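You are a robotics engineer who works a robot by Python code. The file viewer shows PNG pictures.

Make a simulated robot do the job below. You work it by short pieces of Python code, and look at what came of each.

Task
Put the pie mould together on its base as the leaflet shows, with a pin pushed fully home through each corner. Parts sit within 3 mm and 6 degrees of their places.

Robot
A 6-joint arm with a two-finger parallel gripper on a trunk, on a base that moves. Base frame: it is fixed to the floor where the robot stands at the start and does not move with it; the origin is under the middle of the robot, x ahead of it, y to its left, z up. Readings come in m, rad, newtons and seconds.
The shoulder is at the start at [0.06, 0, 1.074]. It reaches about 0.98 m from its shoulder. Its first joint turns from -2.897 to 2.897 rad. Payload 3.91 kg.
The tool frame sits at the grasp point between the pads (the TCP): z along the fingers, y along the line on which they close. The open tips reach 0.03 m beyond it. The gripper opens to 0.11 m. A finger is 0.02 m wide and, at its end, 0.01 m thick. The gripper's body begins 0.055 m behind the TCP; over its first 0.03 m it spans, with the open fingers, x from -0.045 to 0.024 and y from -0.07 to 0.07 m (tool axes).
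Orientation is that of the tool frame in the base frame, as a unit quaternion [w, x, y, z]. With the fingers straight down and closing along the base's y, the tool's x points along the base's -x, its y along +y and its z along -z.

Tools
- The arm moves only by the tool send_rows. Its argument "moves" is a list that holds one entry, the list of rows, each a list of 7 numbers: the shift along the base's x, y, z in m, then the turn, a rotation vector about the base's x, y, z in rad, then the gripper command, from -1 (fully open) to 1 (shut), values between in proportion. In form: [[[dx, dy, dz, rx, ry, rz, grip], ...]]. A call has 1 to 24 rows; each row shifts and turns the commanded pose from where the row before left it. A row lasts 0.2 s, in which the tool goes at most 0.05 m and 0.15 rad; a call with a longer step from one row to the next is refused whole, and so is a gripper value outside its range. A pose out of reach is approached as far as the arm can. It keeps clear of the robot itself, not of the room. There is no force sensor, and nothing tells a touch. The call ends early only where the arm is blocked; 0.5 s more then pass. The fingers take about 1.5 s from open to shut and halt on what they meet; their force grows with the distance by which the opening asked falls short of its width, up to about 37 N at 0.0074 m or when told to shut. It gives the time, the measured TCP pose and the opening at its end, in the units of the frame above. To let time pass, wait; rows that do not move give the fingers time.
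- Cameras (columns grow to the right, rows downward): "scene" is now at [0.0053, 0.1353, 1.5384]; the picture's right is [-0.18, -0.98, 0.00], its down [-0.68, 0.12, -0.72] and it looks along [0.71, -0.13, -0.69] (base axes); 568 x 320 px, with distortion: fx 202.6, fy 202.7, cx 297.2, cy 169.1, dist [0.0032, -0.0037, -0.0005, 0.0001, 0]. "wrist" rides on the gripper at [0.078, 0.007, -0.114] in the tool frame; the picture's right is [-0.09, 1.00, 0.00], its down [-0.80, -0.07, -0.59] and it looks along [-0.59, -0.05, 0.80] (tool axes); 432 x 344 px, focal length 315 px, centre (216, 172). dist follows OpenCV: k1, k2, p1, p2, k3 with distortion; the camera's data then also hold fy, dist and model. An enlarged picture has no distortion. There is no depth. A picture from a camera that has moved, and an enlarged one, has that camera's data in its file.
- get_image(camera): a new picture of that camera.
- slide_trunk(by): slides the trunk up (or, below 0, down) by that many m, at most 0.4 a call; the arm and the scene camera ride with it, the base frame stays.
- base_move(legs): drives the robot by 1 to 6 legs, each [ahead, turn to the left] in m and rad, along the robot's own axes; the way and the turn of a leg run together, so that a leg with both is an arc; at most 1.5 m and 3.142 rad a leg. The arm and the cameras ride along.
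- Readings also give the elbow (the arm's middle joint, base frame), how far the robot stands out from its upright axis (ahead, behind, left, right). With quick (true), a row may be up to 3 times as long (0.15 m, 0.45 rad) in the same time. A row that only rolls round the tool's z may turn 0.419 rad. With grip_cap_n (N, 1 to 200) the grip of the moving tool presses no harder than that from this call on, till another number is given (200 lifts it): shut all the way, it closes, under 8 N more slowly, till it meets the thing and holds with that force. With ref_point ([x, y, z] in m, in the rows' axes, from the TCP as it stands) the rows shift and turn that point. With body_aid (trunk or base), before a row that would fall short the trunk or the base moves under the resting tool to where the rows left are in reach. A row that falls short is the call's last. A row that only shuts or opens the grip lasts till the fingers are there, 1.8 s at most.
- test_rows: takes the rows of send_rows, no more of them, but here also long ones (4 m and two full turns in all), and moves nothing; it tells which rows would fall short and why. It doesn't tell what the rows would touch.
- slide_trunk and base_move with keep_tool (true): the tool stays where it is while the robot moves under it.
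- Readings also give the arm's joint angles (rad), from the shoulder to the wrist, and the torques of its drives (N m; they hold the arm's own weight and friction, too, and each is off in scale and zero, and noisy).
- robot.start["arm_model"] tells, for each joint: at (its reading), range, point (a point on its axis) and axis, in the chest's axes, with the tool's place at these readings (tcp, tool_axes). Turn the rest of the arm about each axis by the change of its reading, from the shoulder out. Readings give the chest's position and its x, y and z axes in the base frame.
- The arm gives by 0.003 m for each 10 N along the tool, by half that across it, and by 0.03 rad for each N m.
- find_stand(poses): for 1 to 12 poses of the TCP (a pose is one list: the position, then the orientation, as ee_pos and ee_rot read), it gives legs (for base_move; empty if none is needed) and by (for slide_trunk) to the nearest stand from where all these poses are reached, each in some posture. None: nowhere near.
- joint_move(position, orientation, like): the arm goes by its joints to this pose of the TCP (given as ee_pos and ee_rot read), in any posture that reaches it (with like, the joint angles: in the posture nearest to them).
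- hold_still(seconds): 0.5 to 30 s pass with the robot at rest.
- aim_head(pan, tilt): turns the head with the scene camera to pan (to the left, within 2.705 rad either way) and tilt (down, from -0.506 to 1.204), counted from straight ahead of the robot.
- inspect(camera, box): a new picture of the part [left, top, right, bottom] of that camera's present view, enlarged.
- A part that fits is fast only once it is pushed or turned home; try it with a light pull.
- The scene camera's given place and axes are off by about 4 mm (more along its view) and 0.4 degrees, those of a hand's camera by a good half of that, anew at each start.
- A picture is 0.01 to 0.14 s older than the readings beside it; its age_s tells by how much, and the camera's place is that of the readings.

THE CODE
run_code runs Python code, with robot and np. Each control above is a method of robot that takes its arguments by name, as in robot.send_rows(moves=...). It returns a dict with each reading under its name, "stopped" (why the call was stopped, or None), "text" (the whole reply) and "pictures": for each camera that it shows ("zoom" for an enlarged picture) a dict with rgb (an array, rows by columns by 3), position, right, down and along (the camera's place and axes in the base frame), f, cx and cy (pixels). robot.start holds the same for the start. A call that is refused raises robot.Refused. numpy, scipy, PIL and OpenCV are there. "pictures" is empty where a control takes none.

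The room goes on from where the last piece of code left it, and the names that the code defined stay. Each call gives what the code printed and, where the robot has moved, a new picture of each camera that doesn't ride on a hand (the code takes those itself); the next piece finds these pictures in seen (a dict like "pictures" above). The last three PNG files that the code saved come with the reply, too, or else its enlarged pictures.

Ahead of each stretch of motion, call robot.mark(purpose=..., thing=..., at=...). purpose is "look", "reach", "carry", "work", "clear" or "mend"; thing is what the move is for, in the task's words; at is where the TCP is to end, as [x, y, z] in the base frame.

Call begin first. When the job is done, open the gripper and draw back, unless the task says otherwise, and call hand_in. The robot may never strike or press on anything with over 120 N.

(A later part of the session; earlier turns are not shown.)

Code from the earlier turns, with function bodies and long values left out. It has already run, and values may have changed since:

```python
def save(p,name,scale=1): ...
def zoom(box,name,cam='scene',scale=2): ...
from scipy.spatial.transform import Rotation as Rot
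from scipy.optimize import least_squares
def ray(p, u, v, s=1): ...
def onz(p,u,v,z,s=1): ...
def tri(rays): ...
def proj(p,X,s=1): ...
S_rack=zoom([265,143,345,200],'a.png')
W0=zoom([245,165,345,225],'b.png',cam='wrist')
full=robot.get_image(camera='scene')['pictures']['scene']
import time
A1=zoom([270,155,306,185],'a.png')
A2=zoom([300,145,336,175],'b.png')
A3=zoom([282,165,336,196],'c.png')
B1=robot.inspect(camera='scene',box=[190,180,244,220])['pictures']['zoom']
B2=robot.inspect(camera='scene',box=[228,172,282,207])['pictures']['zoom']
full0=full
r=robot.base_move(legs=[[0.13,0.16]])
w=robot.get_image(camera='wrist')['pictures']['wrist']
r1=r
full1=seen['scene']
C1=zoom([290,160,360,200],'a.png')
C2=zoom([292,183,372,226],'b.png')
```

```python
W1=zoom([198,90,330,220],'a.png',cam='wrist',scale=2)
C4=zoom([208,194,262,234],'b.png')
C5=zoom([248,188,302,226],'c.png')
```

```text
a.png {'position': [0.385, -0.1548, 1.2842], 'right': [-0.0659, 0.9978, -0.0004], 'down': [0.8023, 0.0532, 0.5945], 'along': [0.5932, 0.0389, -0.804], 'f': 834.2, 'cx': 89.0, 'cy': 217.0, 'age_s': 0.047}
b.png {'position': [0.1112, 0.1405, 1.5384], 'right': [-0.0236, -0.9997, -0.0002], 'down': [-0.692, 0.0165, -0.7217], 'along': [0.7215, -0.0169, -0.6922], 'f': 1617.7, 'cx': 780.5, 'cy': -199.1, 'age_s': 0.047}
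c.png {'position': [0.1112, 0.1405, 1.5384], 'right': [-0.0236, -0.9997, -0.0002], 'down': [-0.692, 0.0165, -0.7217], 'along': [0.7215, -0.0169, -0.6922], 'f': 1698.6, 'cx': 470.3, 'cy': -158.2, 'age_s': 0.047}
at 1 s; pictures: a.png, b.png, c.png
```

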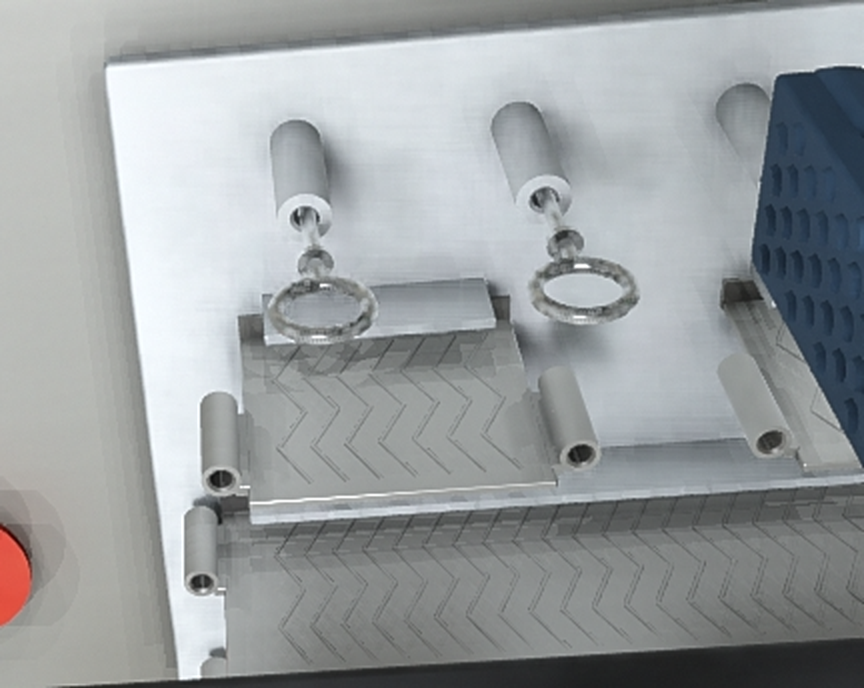

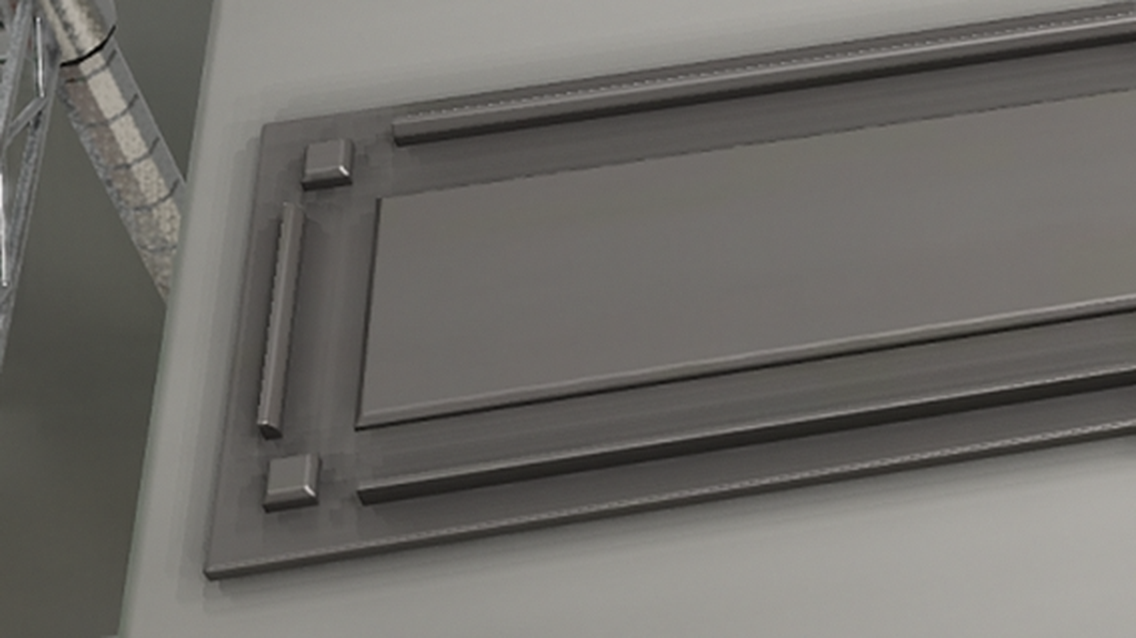

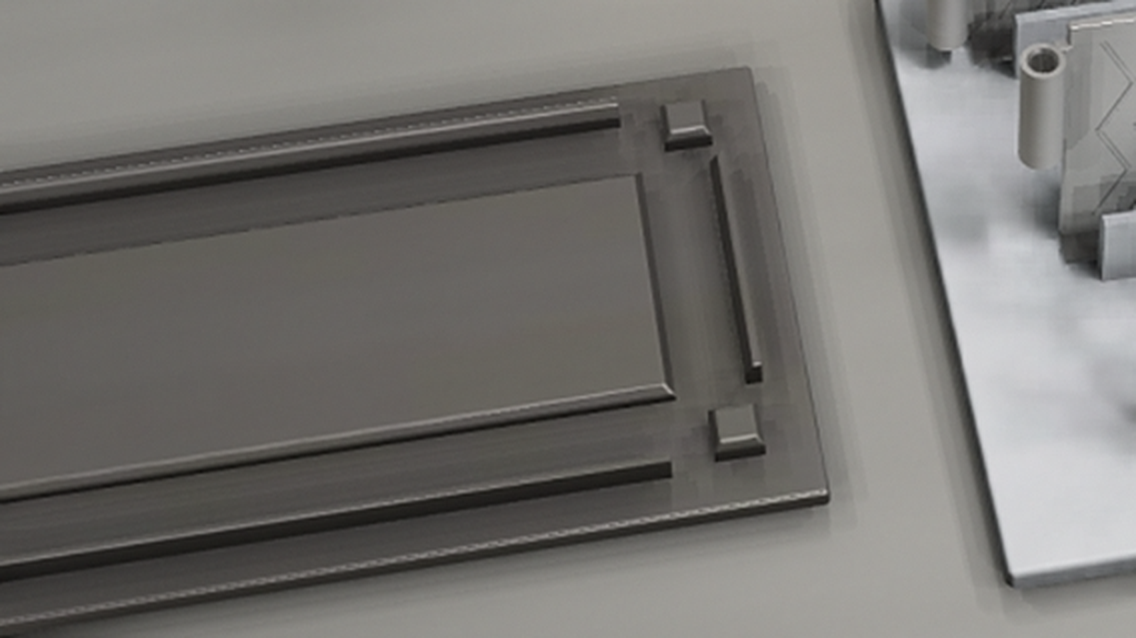

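```python
class BA:
    def __init__(s):
        s.P={}; s.obs=[]; s.views={}; s.extra=[]
    def par(s,n,v,sig): s.P[n]=[float(v),float(v),float(sig)]  # value, prior, sigma
    def view(s,vid,kind,sp=0.0004,sr=0.0005):
        s.views[vid]=kind
        for k in 'xyz': s.par(f'{vid}_t{k}',0,sp); s.par(f'{vid}_r{k}',0,sr)
    def vals(s): return {n:v[0] for n,v in s.P.items()}
    def cam(s,p,vid,V=None,kind=None):
        V=V or s.vals(); k=kind or s.views[vid]
        R=np.array([p['right'],p['down'],p['along']],float).T
        U,_,Vt=np.linalg.svd(R); R=U@Vt
        t=np.array(p['position'])+R@np.array([V[f'{k}_t{a}'] for a in 'xyz'])
        R=R@Rot.from_rotvec([V[f'{k}_r{a}'] for a in 'xyz']).as_matrix()
        if vid in s.views:
            t=t+np.array([V[f'{vid}_t{a}'] for a in 'xyz'])
            R=Rot.from_rotvec([V[f'{vid}_r{a}'] for a in 'xyz']).as_matrix()@R
        q=dict(p); q.update(position=t,right=R[:,0],down=R[:,1],along=R[:,2]); return q
    def add(s,p,vid,d,sc=2,sig=1.5):
        s.obs.append((p,vid,d,sc,sig))
    def res(s,x,names,verbose=False):
        V=s.vals(); V.update(zip(names,x)); pts=model(V); out=[]
        for p,vid,d,sc,sig in s.obs:
            q=s.cam(p,vid,V)
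            ks=list(d); uv=proj(q,np.array([pts[k] for k in ks]),sc); e=uv-np.array([d[k] for k in ks])
            out.append((e/sig).ravel())
            if verbose: print(vid,'rms %.2f'%np.sqrt((e**2).mean()),{k:np.round(v,1).tolist() for k,v in zip(ks,e) if np.abs(v).max()>2*sig})
        for f in s.extra: out.append(np.atleast_1d(f(V,pts)))
        out.append(np.array([(V[n]-s.P[n][1])/s.P[n][2] for n in names]))
        return np.concatenate(out)
    def solve(s,verbose=True):
        names=list(s.P); x0=np.array([s.P[n][0] for n in names])
        r=least_squares(lambda x:s.res(x/1000,names),x0*1000,loss='soft_l1',f_scale=2,diff_step=None,x_scale=1.0)
        for n,v in zip(names,r.x/1000): s.P[n][0]=v
        s.C=np.linalg.inv(r.jac.T@r.jac)/1e6; s.names=names
        s.sd=dict(zip(names,np.sqrt(np.diag(s.C))))
        if verbose: s.res(r.x/1000,names,True)
    def show(s,pre):
        print('; '.join(f'{n}={v[0]:.4f}±{s.sd[n]:.4f}' for n,v in s.P.items() if n.startswith(tuple(pre))))
def frame(x,y,th):
    c,s_=np.cos(th),np.sin(th)
    return lambda a,b,z: np.array([x+c*a-s_*b,y+s_*a+c*b,z])
def model(V):
    P={}; zt=V['zt']; zr=zt+V['g_rack']
    F=frame(V['R_x'],V['R_y'],V['R_th'])
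    P['rNR']=F(0,-V['g_rw'],zr);P['rNL']=F(0,V['g_rw'],zr);P['rFL']=F(V['g_rd'],V['g_rw'],zr)
    for i in range(4): P[f'h{i+1}']=F(V['g_hu'],V['g_hv']+(1.5-i)*V['g_hs'],zr+V['g_hh'])
    for w in ['L1','L2','E1','E2']:
        k=w[0]; F=frame(V[w+'_x'],V[w+'_y'],V[w+'_th'])
        for sd,sg in (('l',1),('r',-1)):
            P[f'{w}t{sd}']=F(V[w+'_lean']*V['g_H'],sg*(V[f'g_{k}k']-V['g_gap']),zr+V['g_H'])
            P[f'{w}k{sd}']=F(-V['g_off']+V[w+'_lean']*V[f'g_{k}kz'],sg*V[f'g_{k}k'],zr+V[f'g_{k}kz'])
    F=frame(V['B_x'],V['B_y'],V['B_th']); zb=zt+V['g_bt']
    for nu,su in (('N',-1),('F',1)):
        for nv,sv in (('L',1),('R',-1)):
            P[f'b{nu}{nv}']=F(su*V['g_bu'],sv*(V['g_bu']+V['g_Lk']-V['g_Ek']),zb)
            P[f'k{nu}{nv}']=F(su*V['g_ku'],sv*(V['g_ku']+V['g_Lk']-V['g_Ek']),zb+V['g_kh'])
            P[f'p{nu}{nv}']=F(su*V['g_pu'],sv*(V['g_pu']+V['g_Lk']-V['g_Ek']),zb+V['g_ph'])
    return P
ba=BA()
for k,(st,sr) in {'scene':(0.004,0.007),'wrist':(0.0023,0.004)}.items():
    for a in 'xyz': ba.par(f'{k}_t{a}',0,st*(1.3 if a=='z' else .8)); ba.par(f'{k}_r{a}',0,sr*.8)
for n,v,sg in [('zt',.852,.02),('g_rack',.006,.0005),('R_x',.552,.1),('R_y',-.02,.1),('R_th',.16,.2),('g_rw',.141,.05),('g_rd',.25,.05),('g_hu',.035,.05),('g_hv',0,.05),('g_hs',.06,.05),('g_hh',.045,.05),
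  ('g_H',.08,.05),('g_Lk',.128,.05),('g_Ek',.046,.05),('g_gap',.007,.01),('g_off',.005,.01),('g_Lkz',.04,.05),('g_Ekz',.075,.05),
  ('B_x',.594,.1),('B_y',.312,.1),('B_th',.157,.2),('g_bt',.004,.001),('g_bu',.065,.05),('g_ku',.046,.05),('g_pu',.03,.05),('g_kh',.006,.003),('g_ph',.004,.003)]: ba.par(n,v,sg)
for w,(x,y) in {'L1':(.705,0),'L2':(.77,.01),'E1':(.63,.06),'E2':(.65,-.08)}.items():
    ba.par(w+'_x',x,.1);ba.par(w+'_y',y,.1);ba.par(w+'_th',.16,.2);ba.par(w+'_lean',0,.003)
ba.view('S0','scene');ba.view('S1','scene');ba.view('W0','wrist');ba.view('W1','wrist')
ba.add(S_rack,'S0',dict(rNR=(959,457),L2tl=(175,105),L2kl=(168,187),L2kr=(720,65),L1tl=(215,204),L1tr=(771,80)))
ba.add(A1,'S0',dict(L2kl=(171,101),L1kl=(244,293),E1kl=(362,374),E1kr=(804,267),E2kl=(1025,212),L1tl=(257,133),E1tl=(388,330),E1tr=(765,242),E2tl=(1052,174),h2=(872,580),rFL=(99,155)))
ba.add(A2,'S0',dict(L2kr=(582,81),L1kr=(699,250),E2kr=(801,327),E2kl=(390,426),E1kr=(168,479),L1tr=(680,109),E2tl=(414,384),E2tr=(767,302),E1tr=(128,455)))
ba.add(A3,'S0',dict(h1=(150,429),h2=(432,358),h3=(706,287),h4=(970,217),E1kr=(366,52)))
ba.add(C1,'S1',dict(L2tl=(107,112),L2tr=(960,4),L1tl=(150,284),L1tr=(1051,166),E1tl=(245,471),E1tr=(565,428),E2tl=(810,392),E2tr=(1114,351),L2kl=(86,229),L2kr=(963,115),L1kl=(129,403),L1kr=(1051,277),E1kl=(220,502),E1kr=(595,450),E2kl=(786,422),rFL=(22,251)))
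ba.add(C2,'S1',dict(h1=(299,366),h2=(521,331),h3=(737,298),h4=(948,265),L1kl=(78,44),E1kl=(160,134),E1kr=(493,87),E2kl=(662,62),E2kr=(980,18),E1tl=(182,106),E1tr=(467,69),E2tl=(682,36),rNL=(134,572),rNR=(1121,410)))
ba.add(W1,'W1',dict(rNR=(107,66),h4=(304,216),h3=(543,198),E2kr=(221,479),E2kl=(580,453),E1kr=(772,441),L1kr=(201,581),E2tr=(250,503),E2tl=(557,484),E1tr=(803,467)))
ba.add(W0,'W0',dict(rNR=(89,268),h4=(397,472),h3=(727,414)))
ba.add(B1,'S0',dict(bFL=(231,205),bNL=(225,597),kFL=(298,220),kNL=(299,497),pFL=(358,254),pNL=(362,441)),sig=2)
ba.add(B2,'S0',dict(bFR=(708,87),bNR=(829,466),kFR=(645,133),kNR=(728,409),pFR=(602,196),pNR=(651,385)),sig=2)
ba.add(C4,'S1',dict(bFL=(264,126),bNL=(205,571),kFL=(327,155),kNL=(291,472),pFL=(381,199),pNL=(363,413)),sig=2)
ba.add(C5,'S1',dict(bFR=(750,67),bNR=(829,491),kFR=(685,113),kNR=(735,421),pFR=(637,173),pNR=(665,384)),sig=2)
t0=time.time(); ba.solve(); print(time.time()-t0)
ba.show(['scene','wrist']); ba.show(['zt','g_']); ba.show(['R_','B_']); ba.show(['L1','L2','E1','E2']); ba.show(['S0','S1','W0','W1'])
```

```text
S0 rms 1.06 {}
S0 rms 1.02 {}
S0 rms 0.66 {}
S0 rms 0.80 {}
S1 rms 0.88 {'L1tl': [3.2, -0.8]}
S1 rms 0.77 {}
W1 rms 0.90 {}
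W0 rms 0.24 {}
S0 rms 0.83 {}
S0 rms 1.25 {}
S1 rms 1.00 {}
S1 rms 1.33 {}
2.5739877223968506
scene_tx=0.0016±0.0021; scene_rx=0.0044±0.0024; scene_ty=-0.0004±0.0022; scene_ry=0.0016±0.0025; scene_tz=0.0030±0.0028; scene_rz=0.0015±0.0024; wrist_tx=-0.0000±0.0017; wrist_rx=0.0007±0.0027; wrist_ty=-0.0008±0.0017; wrist_ry=0.0012±0.0028; wrist_tz=-0.0019±0.0027; wrist_rz=-0.0039±0.0026
zt=0.8630±0.0034; g_rack=0.0060±0.0005; g_rw=0.1389±0.0006; g_rd=0.2489±0.0014; g_hu=0.0256±0.0007; g_hv=0.0002±0.0003; g_hs=0.0600±0.0003; g_hh=0.0439±0.0009; g_H=0.0821±0.0010; g_Lk=0.1259±0.0006; g_Ek=0.0460±0.0002; g_gap=0.0068±0.0001; g_off=0.0040±0.0003; g_Lkz=0.0430±0.0010; g_Ekz=0.0766±0.0010; g_bt=0.0040±0.0009; g_bu=0.0645±0.0004; g_ku=0.0459±0.0003; g_pu=0.0314±0.0002; g_kh=0.0070±0.0004; g_ph=0.0047±0.0004
R_x=0.5479±0.0026; R_y=-0.0249±0.0019; R_th=0.1567±0.0032; B_x=0.5908±0.0028; B_y=0.3059±0.0021; B_th=0.1579±0.0032
L1_x=0.6971±0.0029; L1_y=-0.0008±0.0020; L1_th=0.1542±0.0035; L1_lean=-0.0000±0.0029; L2_x=0.7612±0.0032; L2_y=0.0093±0.0021; L2_th=0.1560±0.0037; L2_lean=-0.0004±0.0029; E1_x=0.6222±0.0026; E1_y=0.0582±0.0019; E1_th=0.1526±0.0045; E1_lean=0.0000±0.0030; E2_x=0.6440±0.0028; E2_y=-0.0801±0.0020; E2_th=0.1536±0.0042; E2_lean=0.0000±0.0030
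S0_tx=-0.0001±0.0004; S0_rx=0.0000±0.0004; S0_ty=0.0000±0.0004; S0_ry=0.0001±0.0005; S0_tz=0.0001±0.0004; S0_rz=-0.0000±0.0004; S1_tx=0.0001±0.0004; S1_rx=-0.0000±0.0004; S1_ty=-0.0001±0.0004; S1_ry=-0.0001±0.0005; S1_tz=-0.0001±0.0004; S1_rz=0.0000±0.0004; W0_tx=-0.0001±0.0004; W0_rx=0.0001±0.0005; W0_ty=0.0002±0.0004; W0_ry=0.0001±0.0005; W0_tz=-0.0001±0.0004; W0_rz=0.0001±0.0005; W1_tx=0.0001±0.0004; W1_rx=-0.0001±0.0005; W1_ty=-0.0002±0.0004; W1_ry=-0.0001±0.0005; W1_tz=0.0001±0.0004; W1_rz=-0.0000±0.0005
at 1 s; pictures: none, as the robot has not moved
```

```python
save(full1,'a.png',2.5)
am=robot.start['arm_model']
JI=[0,1,3,4,5,6]
def fk(q,chest_p,chest_R):
    T=np.eye(4); pts=[]
    for i in JI:
        ax=np.array(am['axis'][i]); ax/=np.linalg.norm(ax); p=np.array(am['point'][i])
        pts.append(chest_p+chest_R@(T[:3,:3]@p+T[:3,3]))
        R=Rot.from_rotvec(ax*(q[i]-am['at'][i])).as_matrix()
        M=np.eye(4);M[:3,:3]=R;M[:3,3]=p-R@p; T=T@M
    Rt=np.array(am['tool_axes']).T
    return chest_p+chest_R@(T[:3,:3]@np.array(am['tcp'])+T[:3,3]), chest_R@T[:3,:3]@Rt, pts
chest_p=np.array(r1['chest position']); chest_R=np.array(r1['chest axes']).T
R0=np.diag([-1.,1,-1])
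def Ryaw(psi): return Rot.from_rotvec([0,0,psi]).as_matrix()@R0
def ik(p,R,q0):
    def f(x):
        q=np.zeros(7);q[JI]=x; a,b,_=fk(q,chest_p,chest_R)
        return np.r_[a-p,0.3*Rot.from_matrix(b@R.T).as_rotvec()]
    s=least_squares(f,np.array(q0)[JI]); q=np.zeros(7);q[JI]=s.x; return q,np.linalg.norm(s.fun)
print(fk(r1['joint angles'],chest_p,chest_R)[0])
q=r1['joint angles']
for p,psi in [((.697,0,.95),1.727),((.697,0,.95),-1.414),((.761,.01,1.07),1.727),((.55,.3,.95),1.727),((.632,.312,.95),-1.414),((.617,.437,1.0),1.727),((.57,.426,.95),.157)]:
    print(p,psi,ik(np.array(p),Ryaw(psi),q))
```

```text
[ 0.4645 -0.1505  1.1692]
(0.697, 0, 0.95) 1.727 (array([ 0.1831,  0.5194,  0.    ,  1.8813, -0.0002,  0.742 , -1.7555]), np.float64(2.9518399820676005e-10))
(0.697, 0, 0.95) -1.414 (array([ 0.1834,  0.5194,  0.    ,  1.8812, -0.0002,  0.7421,  1.3852]), np.float64(3.0102471524010915e-10))
(0.761, 0.01, 1.07) 1.727 (array([ 0.1624,  0.5006,  0.    ,  1.5343, -0.0002,  1.1077, -1.7349]), np.float64(1.130433052930249e-09))
(0.55, 0.3, 0.95) 1.727 (array([-0.5135,  0.4308,  0.    ,  2.0408,  0.001 ,  0.6709, -1.0599]), np.float64(1.588083235216436e-08))
(0.632, 0.312, 0.95) -1.414 (array([-0.4357,  0.567 ,  0.    ,  1.7933,  0.0008,  0.7823,  2.0036]), np.float64(6.708004248703968e-15))
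(0.617, 0.437, 1.0) 1.727 (array([-0.6234,  0.6412,  0.    ,  1.4968,  0.0009,  1.0045, -0.9496]), np.float64(7.403455905557389e-11))
(0.57, 0.426, 0.95) 0.157 (array([-0.6681,  0.6201,  0.    ,  1.6938,  0.0011,  0.8286,  0.6648]), np.float64(5.196887402285158e-10))
at 1 s; pictures: a.png
```

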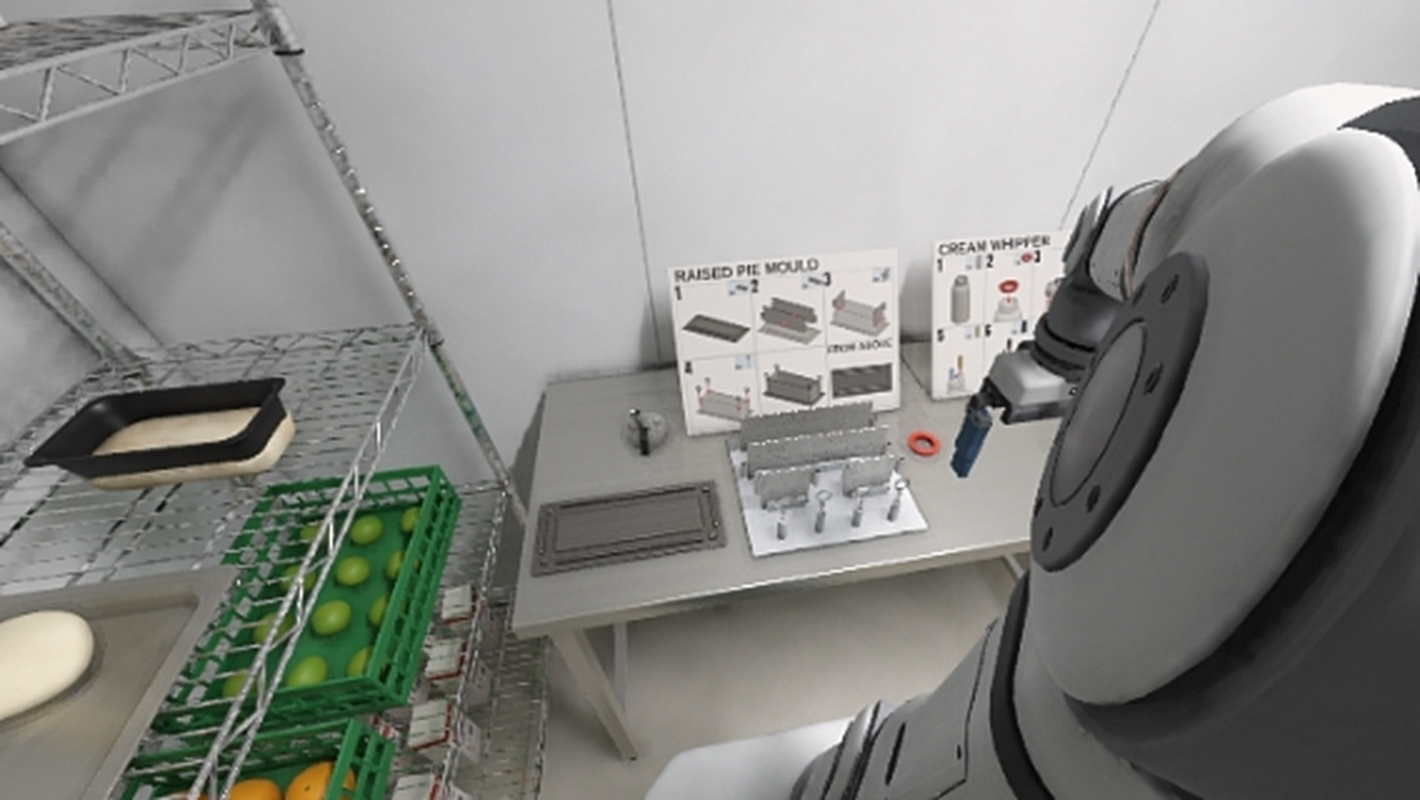

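```python
f0=ba.cam(full0,'S0'); f1=ba.cam(full1,'S1')
TH=0.157
def uv(X): return np.array([np.cos(TH)*X[0]+np.sin(TH)*X[1],-np.sin(TH)*X[0]+np.cos(TH)*X[1],X[2]])
for n,a,b in [('post top',(188,51),(288,52)),('post mid',(366,338),(436,345)),('leaf TL',(590,247),(667,268)),('leaf TR',(800,220),(896,249)),('leaf BL',(627,405),(687,436)),('whip head',(572,388),(635,413))]:
    X,e=tri([ray(f0,*a,2.5),ray(f1,*b,2.5)]); print(n,X,uv(X),e)
V=ba.vals();P=model(V)
for k in ['L1tl','L2tl','L2tr','kFL','kNL','kNR','h1','h4','E1tl','E2tl']: print(k,P[k],uv(P[k]))
```

```text
post top [0.8365 0.639  1.444 ] [0.9261 0.5003 1.444 ] [0.0010538252228628295, 0.001053825222863231]
post mid [0.814  0.6227 1.0583] [0.9014 0.4878 1.0583] [0.00011813709379179825, 0.00011813709379158628]
leaf TL [0.8899 0.243  1.15  ] [0.9169 0.1008 1.15  ] [2.4439997835384806e-05, 2.443999783524406e-05]
leaf TR [ 1.035  -0.1765  1.1102] [ 0.9947 -0.3362  1.1102] [0.0007295547078274551, 0.0007295547078275386]
leaf BL [0.7511 0.2212 0.9005] [0.7764 0.1011 0.9005] [0.0006189660446768451, 0.0006189660446770456]
whip head [0.7738 0.313  0.9374] [0.8132 0.1882 0.9374] [0.0017026288386479355, 0.0017026288386481029]
L1tl [0.6788 0.1169 0.9511] [0.6887 0.0093 0.9511]
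L2tl [0.7427 0.1269 0.9511] [0.7534 0.0093 0.9511]
L2tr [ 0.7797 -0.1084  0.9511] [ 0.7531 -0.229   0.9511]
kFL [0.6164 0.4373 0.8739] [0.6772 0.3356 0.8739]
kNL [0.5258 0.4229 0.8739] [0.5854 0.3355 0.8739]
kNR [0.5653 0.1744 0.8739] [0.5856 0.0839 0.8739]
h1 [0.5591 0.0683 0.9129] [ 0.5629 -0.0199  0.9129]
h4 [ 0.5872 -0.1096  0.9129] [ 0.5628 -0.2001  0.9129]
E1tl [0.6162 0.0969 0.9511] [ 0.6238 -0.0006  0.9511]
E2tl [ 0.638  -0.0414  0.9511] [ 0.6237 -0.1406  0.9511]
at 1 s; pictures: none, as the robot has not moved
```

```python
def g_of(gap): return float(np.clip(1-2*gap/0.11,-1,1))
def Rq(q): return Rot.from_quat([q[1],q[2],q[3],q[0]]).as_matrix()
def yaw_tilt(R):
    M=R@R0.T; psi=np.arctan2(M[1,0]-M[0,1],M[0,0]+M[1,1])
    return psi, Rot.from_matrix(R@Ryaw(psi).T).as_rotvec()[:2]
CMD=dict(p=np.array(r1['ee_pos']),psi=yaw_tilt(Rq(r1['ee_rot']))[0],g=-1.0,tilt=np.zeros(2))
LAST=r1; LOG=[]
def Rcmd(psi,tilt): return Rot.from_rotvec([tilt[0],tilt[1],0]).as_matrix()@Ryaw(psi)
def plan(wps,vmax=0.045,wmax=0.14,rad=0.04,ramp=1.5,g=None,gspan=(0,0.7),tilt=None,slow_end=None):
    # wps: list of (pos, psi); corners rounded
    K=[np.r_[CMD['p'],CMD['psi']]]+[np.r_[p,a] for p,a in wps]
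    pts=[K[0]]
    for i in range(1,len(K)-1):
        a,b,c=K[i-1],K[i],K[i+1]
        rr=rad[i-1] if np.ndim(rad) else rad
        f1=min(0.5 if i>1 else 1,rr/max(np.linalg.norm((a-b)[:3]),1e-9)); f2=min(0.5 if i<len(K)-2 else 1,rr/max(np.linalg.norm((c-b)[:3]),1e-9))
        s0=b+(a-b)*f1; s1=b+(c-b)*f2
        pts+=list(np.linspace(pts[-1],s0,40)[1:])
        for t in np.linspace(0,1,30)[1:]: pts.append((1-t)**2*s0+2*t*(1-t)*b+t*t*s1)
    pts+=list(np.linspace(pts[-1],K[-1],60)[1:]); pts=np.array(pts)
    d=np.diff(pts,axis=0); ds=np.linalg.norm(d[:,:3],axis=1)
    vm=np.full(len(d),vmax)
    if slow_end:
        rem=np.cumsum(ds[::-1])[::-1]; vm=np.minimum(vm,slow_end[1]+np.maximum(rem-slow_end[0],0)*0.7)
    dl=np.maximum(ds/vm,np.abs(d[:,3])/wmax)+1e-9; L=np.r_[0,np.cumsum(dl)]
    N=int(np.ceil(L[-1]+ramp)); 
    while True:
        tt=np.arange(N)+0.5; v=np.minimum(1,np.minimum(tt,N-tt)/(ramp+0.25))
        if v.sum()>=L[-1]: break
        N+=1
    s=np.r_[0,np.cumsum(v)]/v.sum()*L[-1]
    Q=np.stack([np.interp(s,L,pts[:,k]) for k in range(4)],1)
    g1=CMD['g'] if g is None else g; t1=CMD['tilt'] if tilt is None else np.array(tilt)
    rows=[]
    for i in range(N):
        fr=np.clip(((i+1)/N-gspan[0])/(gspan[1]-gspan[0]),0,1)
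        ta=CMD['tilt']+(t1-CMD['tilt'])*i/N; tb=CMD['tilt']+(t1-CMD['tilt'])*(i+1)/N
        rv=Rot.from_matrix(Rcmd(Q[i+1,3],tb)@Rcmd(Q[i,3],ta).T).as_rotvec()
        rows.append([*map(float,Q[i+1,:3]-Q[i,:3]),*map(float,rv),float(CMD['g']+(g1-CMD['g'])*fr)])
    return rows,Q,t1
def report(r):
    global LAST; LAST=r
    psi,tl=yaw_tilt(Rq(r['ee_rot']))
    LOG.append((dict(CMD),r))
    print('t',r['time'],'stopped',r['stopped'],'pos',np.array(r['ee_pos']),'err mm',np.round((np.array(r['ee_pos'])-CMD['p'])*1000,1),'yaw %.4f err %.4f'%(psi,(psi-CMD['psi']+np.pi)%(2*np.pi)-np.pi),'tilt',tl,'gap',r['finger_gap'],'tq',r['joint torques'],'chest z',r['chest position'][2])
def run(rows,Q,t1,**kw):
    assert len(rows)<=24,len(rows)
    r=robot.send_rows(moves=[rows],**kw)
    CMD.update(p=Q[-1,:3].copy(),psi=float(Q[-1,3]),g=rows[-1][6],tilt=np.array(t1)); report(r); return r
def go(wps,kw={},**k):
    rows,Q,t1=plan(wps,**k); print(len(rows),'rows'); return run(rows,Q,t1,**kw)
def grip(g,**kw):
    r=robot.send_rows(moves=[[[0,0,0,0,0,0,g]]],**kw); CMD['g']=g; report(r); return r
def wrist(name=None,scale=2):
    w=robot.get_image(camera='wrist')['pictures']['wrist']
    if name: save(w,name,scale)
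    return w
def zm(box,name=None,cam='scene',scale=2):
    z=robot.inspect(camera=cam,box=[int(round(b)) for b in box])['pictures']['zoom']
    if name: save(z,name,scale)
    return z
V=ba.vals()
ztop=V['zt']+V['g_rack']+V['g_H']
tgt=np.array([V['L1_x'],V['L1_y'],ztop+0.11]); psi=V['L1_th']-np.pi/2
rows,Q,t1=plan([(tgt,psi)],g=g_of(0.045))
print(len(rows),robot.test_rows(moves=[rows])['text'])
robot.mark(purpose='reach',thing='first long wall',at=[V['L1_x'],V['L1_y'],ztop-0.003])
r=run(rows,Q,t1)
W2=wrist('a.png')
```

```text
13 every row is in reach
t 4.5 stopped None pos [ 0.6994 -0.0008  1.0594] err mm [ 2.3  0.  -1.7] yaw -1.4151 err 0.0015 tilt [-0.0015  0.0013] gap 0.0455 tq [-0.25, -18.27, 0.47, -8.51, 0.01, 0.15, 0.04] chest z 1.0731
at 5 s; pictures: scene, a.png
```

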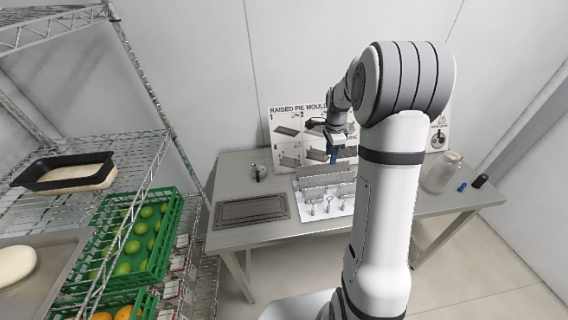

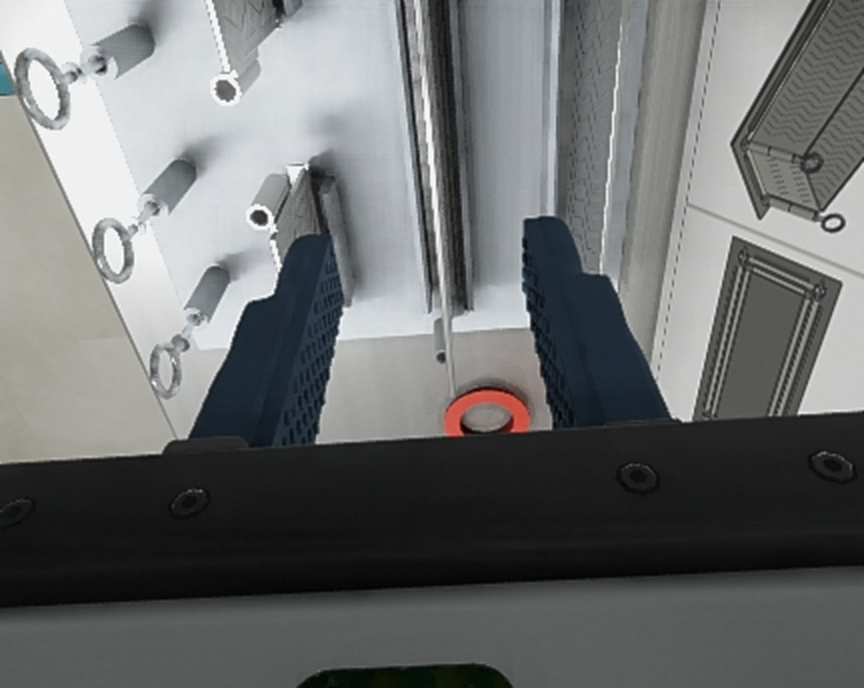

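```python
W2a=zm([0,0,180,143],'a.png','wrist')
W2b=zm([160,100,280,210],'b.png','wrist')
W2c=zm([165,0,315,120],'c.png','wrist')
print(W2['position'],W2['along'],LAST['joint angles'], fk(LAST['joint angles'],np.array(LAST['chest position']),np.array(LAST['chest axes']).T)[0])
print(seen['scene']['position'],seen['scene']['along'],seen['scene']['right'])
```

```text
[0.6949 0.0774 1.1729] [ 0.0397 -0.5944 -0.8032] [0.185, 0.372, 0.0, 1.77, -0.002, 0.998, 1.384] [ 0.7003 -0.0009  1.0588]
[0.1132 0.1409 1.5384] [ 0.7206 -0.017  -0.6932] [-0.0235 -0.9997  0.0002]
at 5 s; pictures: a.png, b.png, c.png
```

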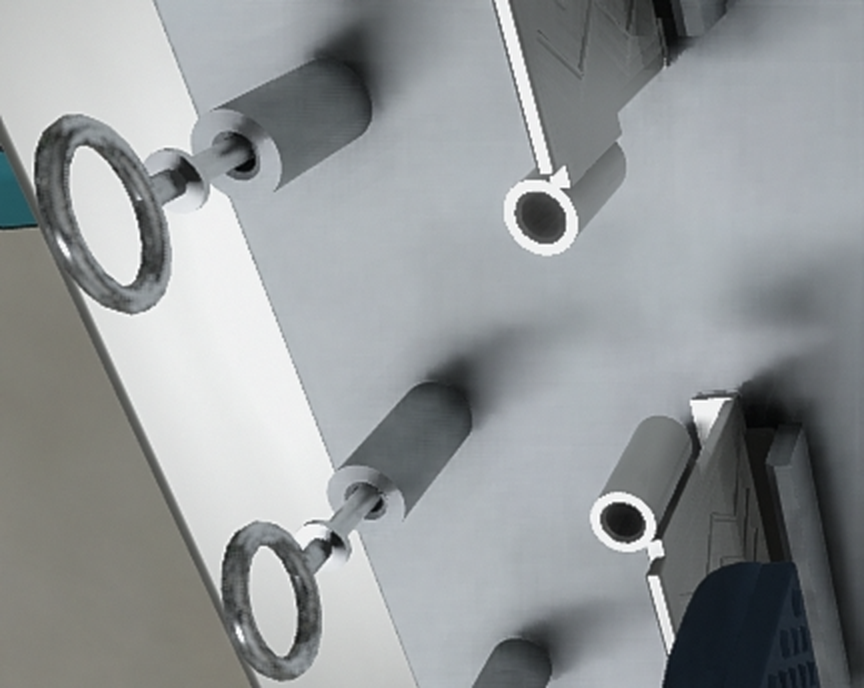

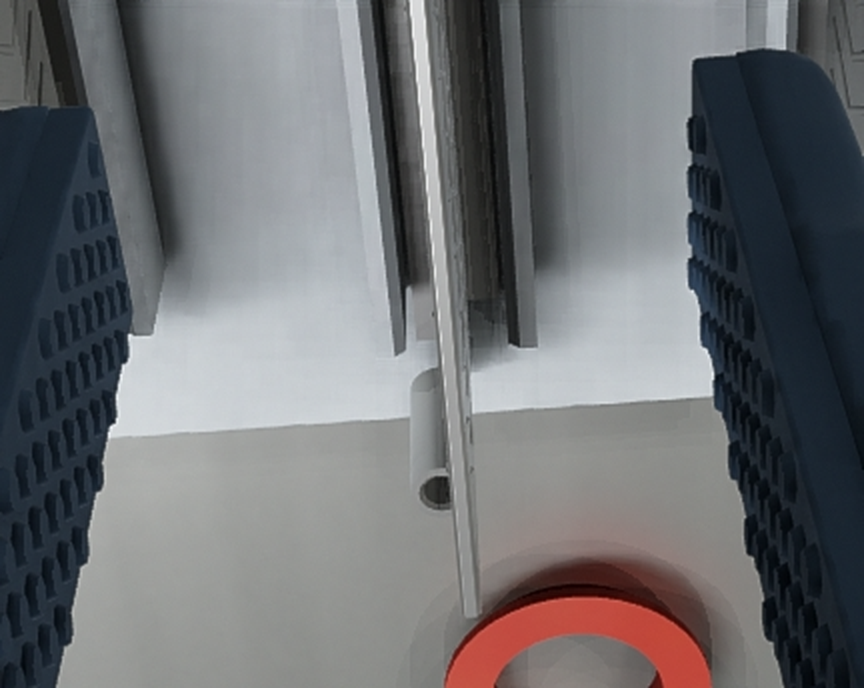

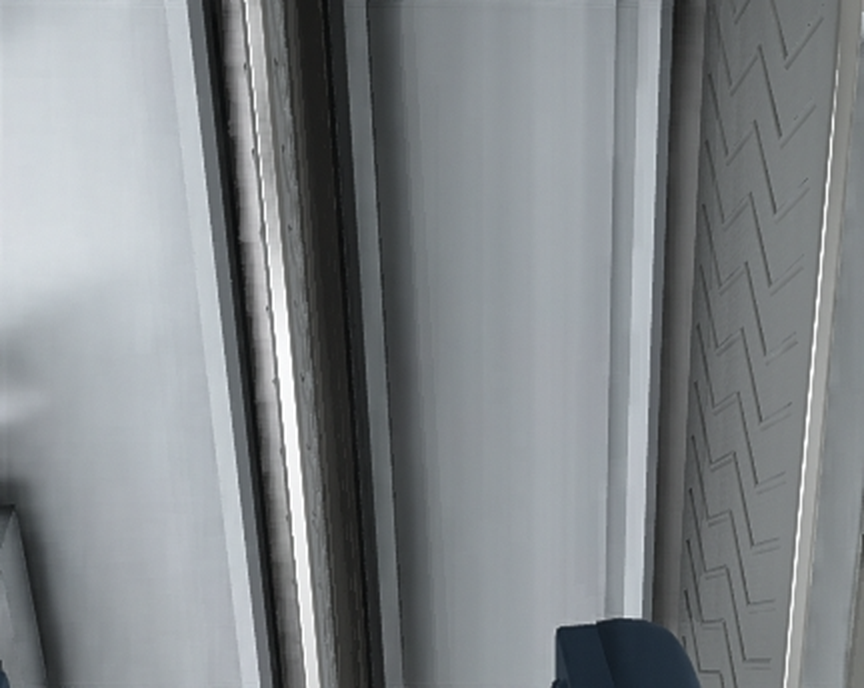

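```python
def camR(p):
    R=np.array([p['right'],p['down'],p['along']],float).T; U,_,Vt=np.linalg.svd(R); return U@Vt
MOUNTS=[]
def addmount(p,r):
    Rt=Rq(r['ee_rot']); MOUNTS.append((Rt.T@camR(p),Rt.T@(np.array(p['position'])-np.array(r['ee_pos']))))
addmount(W0,robot.start);addmount(W1,r1);addmount(W2,LAST)
for R,t in MOUNTS: print(t,R[:,0],R[:,2])
Rm=Rot.from_matrix([m[0] for m in MOUNTS]).mean().as_matrix(); tm=np.mean([m[1] for m in MOUNTS],0)
def toolpose(p):
    Rt=camR(p)@Rm.T; return np.array(p['position'])-Rt@tm,Rt
def intool(p):
    q=dict(p); q.update(position=tm,right=Rm[:,0],down=Rm[:,1],along=Rm[:,2]); return q
def addline(p,vid,a,b,pix,sc=2,sig=1.5):
    def f(V,P):
        q=ba.cam(p,vid,V); A=P[a] if isinstance(a,str) else a(V,P); B=P[b] if isinstance(b,str) else b(V,P)
        n=np.cross(A-q['position'],B-q['position']); out=[]
        nc=np.array([n@q['right'],n@q['down'],n@q['along']]); nc/=np.hypot(nc[0],nc[1])
        return np.array([nc@[(u/sc-q['cx']),(v/sc-q['cy']),q['f']] for u,v in pix])*sc/sig
    ba.extra.append(f); return f
ba.par('f_x',.009,.002);ba.par('f_z',.03,.001);ba.par('f_y',0.0005,.001)
def addfing(p,gap,pl,pr,sc=2,sig=1.5):
    def f(V,P):
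        q=ba.cam(intool(p),None,V,'wrist')
        return ((proj(q,[[V['f_x'],-gap/2-V['f_y'],V['f_z']],[V['f_x'],gap/2+V['f_y'],V['f_z']]],sc)-np.array([pl,pr]))/sig).ravel()
    ba.extra.append(f); return f
ba.view('W2','wrist')
ba.add(W2a,'W2',dict(E1kr=(541,216),E2kl=(623,521),h2=(238,154),h3=(368,498),E1tr=(545,173),E2tl=(655,576)))
ba.add(W2b,'W2',dict(L1tr=(472,616),L1kr=(437,489)))
addline(W2c,'W2','L1tl','L1tr',[(254,0),(312,688)]); addline(W2c,'W2','L2tl','L2tr',[(848,0),(793,688)],sig=2.5); addline(W2a,'W2','E1tl','E1tr',[(503,0)])
addfing(W2b,0.0455,(93,108),(693,60),sig=3); addfing(w,0.11,(203,245),(658,208))
def solve():
    ba.solve(); V=ba.vals(); P=model(V)
    print('extra',[np.round(f(V,P),1).tolist() for f in ba.extra])
    ba.show(['scene','wrist','f_']); ba.show(['zt','g_']); ba.show(['R_','B_']); ba.show(['L1','L2','E1','E2']); return V,P
V,P=solve()
```

```text
[ 0.0776  0.0071 -0.114 ] [-0.0892  0.996  -0.0005] [-0.5923 -0.0526  0.804 ]
[ 0.0776  0.0067 -0.1141] [-0.0881  0.9961  0.0004] [-0.5922 -0.0527  0.8041]
[ 0.0778  0.0075 -0.1136] [-0.087   0.9962  0.0001] [-0.5923 -0.0518  0.8041]
Traceback (most recent call last):
  File "code12", line 34, in <lambda>
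    r=least_squares(lambda x:s.res(x/1000,names),x0*1000,loss='soft_l1',f_scale=2,diff_step=None,x_scale=1.0)
                             ~~~~~^^^^^^^^^^^^^^
  File "code12", line 29, in res
    for f in s.extra: out.append(np.atleast_1d(f(V,pts)))
                                               ~^^^^^^^
  File "code17", line 24, in f
    q=ba.cam(intool(p),None,V,'wrist')
             ~~~~~~^^^
  File "code17", line 13, in intool
    q=dict(p); q.update(position=tm,right=Rm[:,0],down=Rm[:,1],along=Rm[:,2]); return q
ValueError: dictionary update sequence element #0 has length 1; 2 is required
at 5 s; pictures: none, as the robot has not moved
```

```python
ba.extra.pop(); addfing(W2,0.11,(203,245),(658,208))
V,P=solve()
ba.show(['W2','W1'])
```

```text
S0 rms 1.08 {}
S0 rms 1.06 {}
S0 rms 0.77 {}
S0 rms 0.83 {}
S1 rms 0.92 {}
S1 rms 0.81 {}
W1 rms 0.87 {}
W0 rms 0.40 {}
S0 rms 0.83 {}
S0 rms 1.28 {}
S1 rms 1.01 {}
S1 rms 1.32 {}
W2 rms 1.51 {'E2tl': [-1.6, -3.9]}
W2 rms 3.01 {'L1tr': [-3.3, -0.6], 'L1kr': [3.2, 3.9]}
extra [[-0.1, 0.4], [0.7, -1.2], [-0.7], [-0.3, -0.3, 0.1, 0.2], [0.4, -0.6, -0.2, 0.6]]
scene_tx=0.0017±0.0016; scene_rx=0.0033±0.0019; scene_ty=-0.0009±0.0019; scene_ry=0.0000±0.0018; scene_tz=0.0053±0.0023; scene_rz=0.0005±0.0015; wrist_tx=-0.0002±0.0003; wrist_rx=-0.0016±0.0020; wrist_ty=-0.0017±0.0010; wrist_ry=0.0032±0.0015; wrist_tz=0.0013±0.0013; wrist_rz=-0.0025±0.0018; f_x=0.0094±0.0009; f_z=0.0296±0.0010; f_y=0.0009±0.0003
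zt=0.8608±0.0018; g_rack=0.0060±0.0005; g_rw=0.1390±0.0004; g_rd=0.2489±0.0010; g_hu=0.0258±0.0006; g_hv=0.0001±0.0003; g_hs=0.0601±0.0002; g_hh=0.0437±0.0008; g_H=0.0815±0.0008; g_Lk=0.1260±0.0003; g_Ek=0.0460±0.0001; g_gap=0.0068±0.0001; g_off=0.0042±0.0002; g_Lkz=0.0424±0.0009; g_Ekz=0.0763±0.0008; g_bt=0.0040±0.0009; g_bu=0.0645±0.0003; g_ku=0.0459±0.0002; g_pu=0.0314±0.0002; g_kh=0.0070±0.0004; g_ph=0.0047±0.0004
R_x=0.5497±0.0009; R_y=-0.0240±0.0006; R_th=0.1583±0.0021; B_x=0.5921±0.0013; B_y=0.3070±0.0013; B_th=0.1593±0.0021
L1_x=0.6996±0.0005; L1_y=0.0002±0.0007; L1_th=0.1552±0.0021; L1_lean=0.0008±0.0029; L2_x=0.7639±0.0006; L2_y=0.0104±0.0008; L2_th=0.1579±0.0026; L2_lean=-0.0007±0.0029; E1_x=0.6246±0.0006; E1_y=0.0591±0.0007; E1_th=0.1539±0.0035; E1_lean=-0.0001±0.0030; E2_x=0.6465±0.0005; E2_y=-0.0793±0.0006; E2_th=0.1541±0.0034; E2_lean=0.0001±0.0030
W1_tx=0.0002±0.0004; W1_rx=-0.0002±0.0005; W1_ty=-0.0003±0.0004; W1_ry=-0.0001±0.0005; W1_tz=0.0001±0.0004; W1_rz=-0.0000±0.0005; W2_tx=0.0000±0.0004; W2_rx=-0.0002±0.0005; W2_ty=-0.0000±0.0004; W2_ry=-0.0001±0.0005; W2_tz=0.0001±0.0004; W2_rz=-0.0000±0.0005
at 5 s; pictures: none, as the robot has not moved
```

```python
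for o in ba.obs:
    if o[0] is W2b: o[2]['L1kr']=(443,489)
ba.solve(False); V=ba.vals(); P=model(V)
def meas(p=None):
    a=np.array(LAST['ee_pos']); psi=yaw_tilt(Rq(LAST['ee_rot']))[0]
    if p is not None:
        b,Rb=toolpose(p); a=(a+b)/2; psi=(psi+yaw_tilt(Rb)[0])/2
    return a,psi
def corr(t,psi,p=None):
    a,ps=meas(p); return np.array(t)-(a-CMD['p']), psi-((ps-CMD['psi']+np.pi)%(2*np.pi)-np.pi)
ztop=V['zt']+V['g_rack']+V['g_H']
T=np.array([V['L1_x'],V['L1_y'],ztop-0.003]); PSI=V['L1_th']-np.pi/2
print(T,PSI)
robot.mark(purpose='reach',thing='first long wall',at=T.tolist())
r=go([corr(T,PSI,W2)],g=g_of(0.022),vmax=0.035)
W3=wrist('a.png'); addmount(W3,r); print(MOUNTS[-1][1])
S3=zm([290,140,370,200],'b.png')
```

```text
[0.6998 0.0001 0.9455] -1.4138934933321974
5 rows
t 6.1 stopped None pos [0.6982 0.0005 0.9461] err mm [ 1.   0.5 -1.2] yaw -1.4123 err 0.0037 tilt [-0.0015  0.0013] gap 0.0222 tq [0.14, -21.14, 0.3, -6.91, 0.06, 0.11, 0.02] chest z 1.0731
[ 0.0777  0.0086 -0.1147]
at 6 s; pictures: scene, a.png, b.png
```

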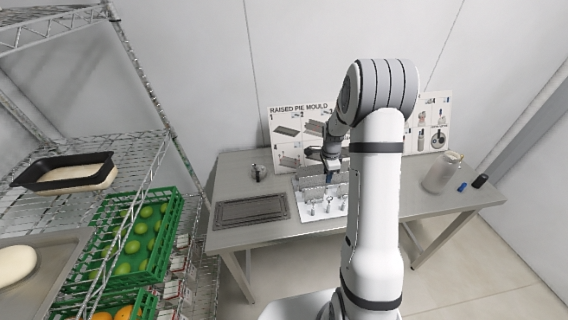

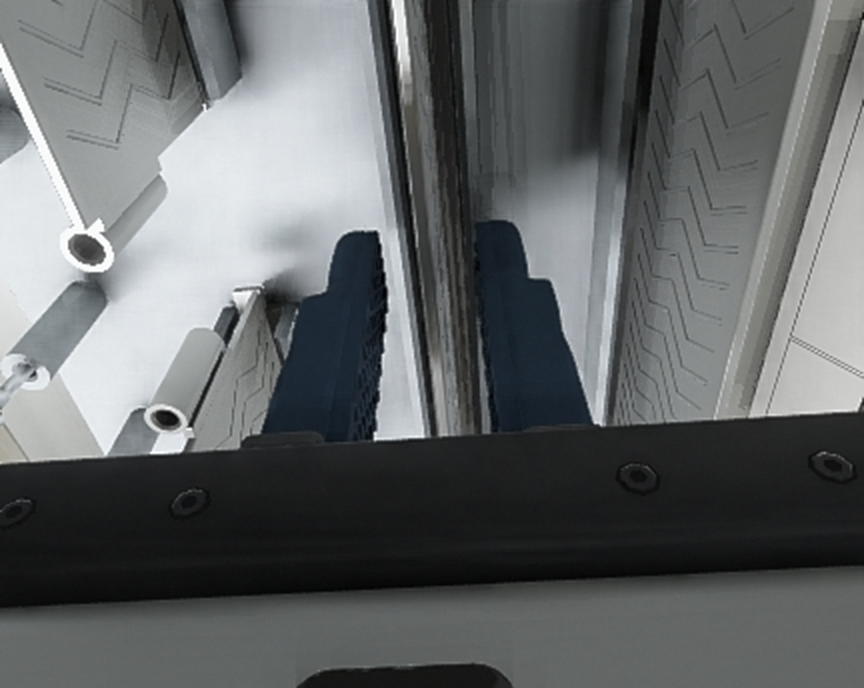

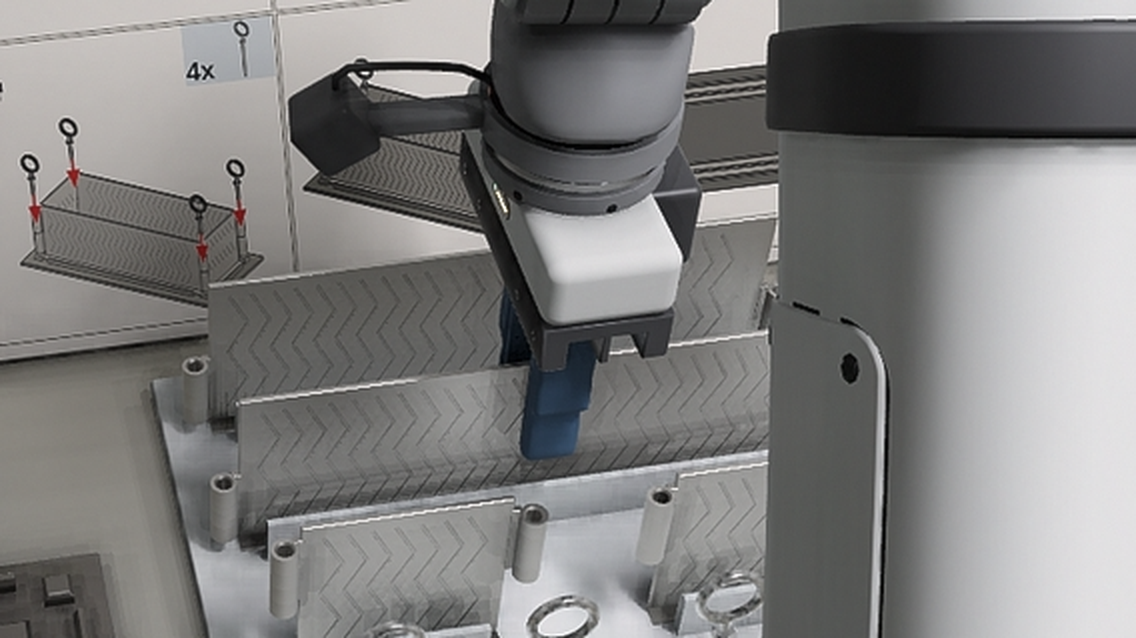

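```python
r3=r
W3a=zm([0,90,150,230],'a.png','wrist')
W3b=zm([150,100,290,225],'b.png','wrist')
W3c=zm([150,0,290,112],'c.png','wrist')
print(toolpose(W3)[0],r3['ee_pos'],CMD['p'],toolpose(W2)[0])
```

```text
[0.6992 0.0009 0.9469] [0.6982, 0.0005, 0.9461] [ 0.6972 -0.      0.9473] [ 0.6999 -0.0006  1.0591]
at 6 s; pictures: a.png, b.png, c.png
```

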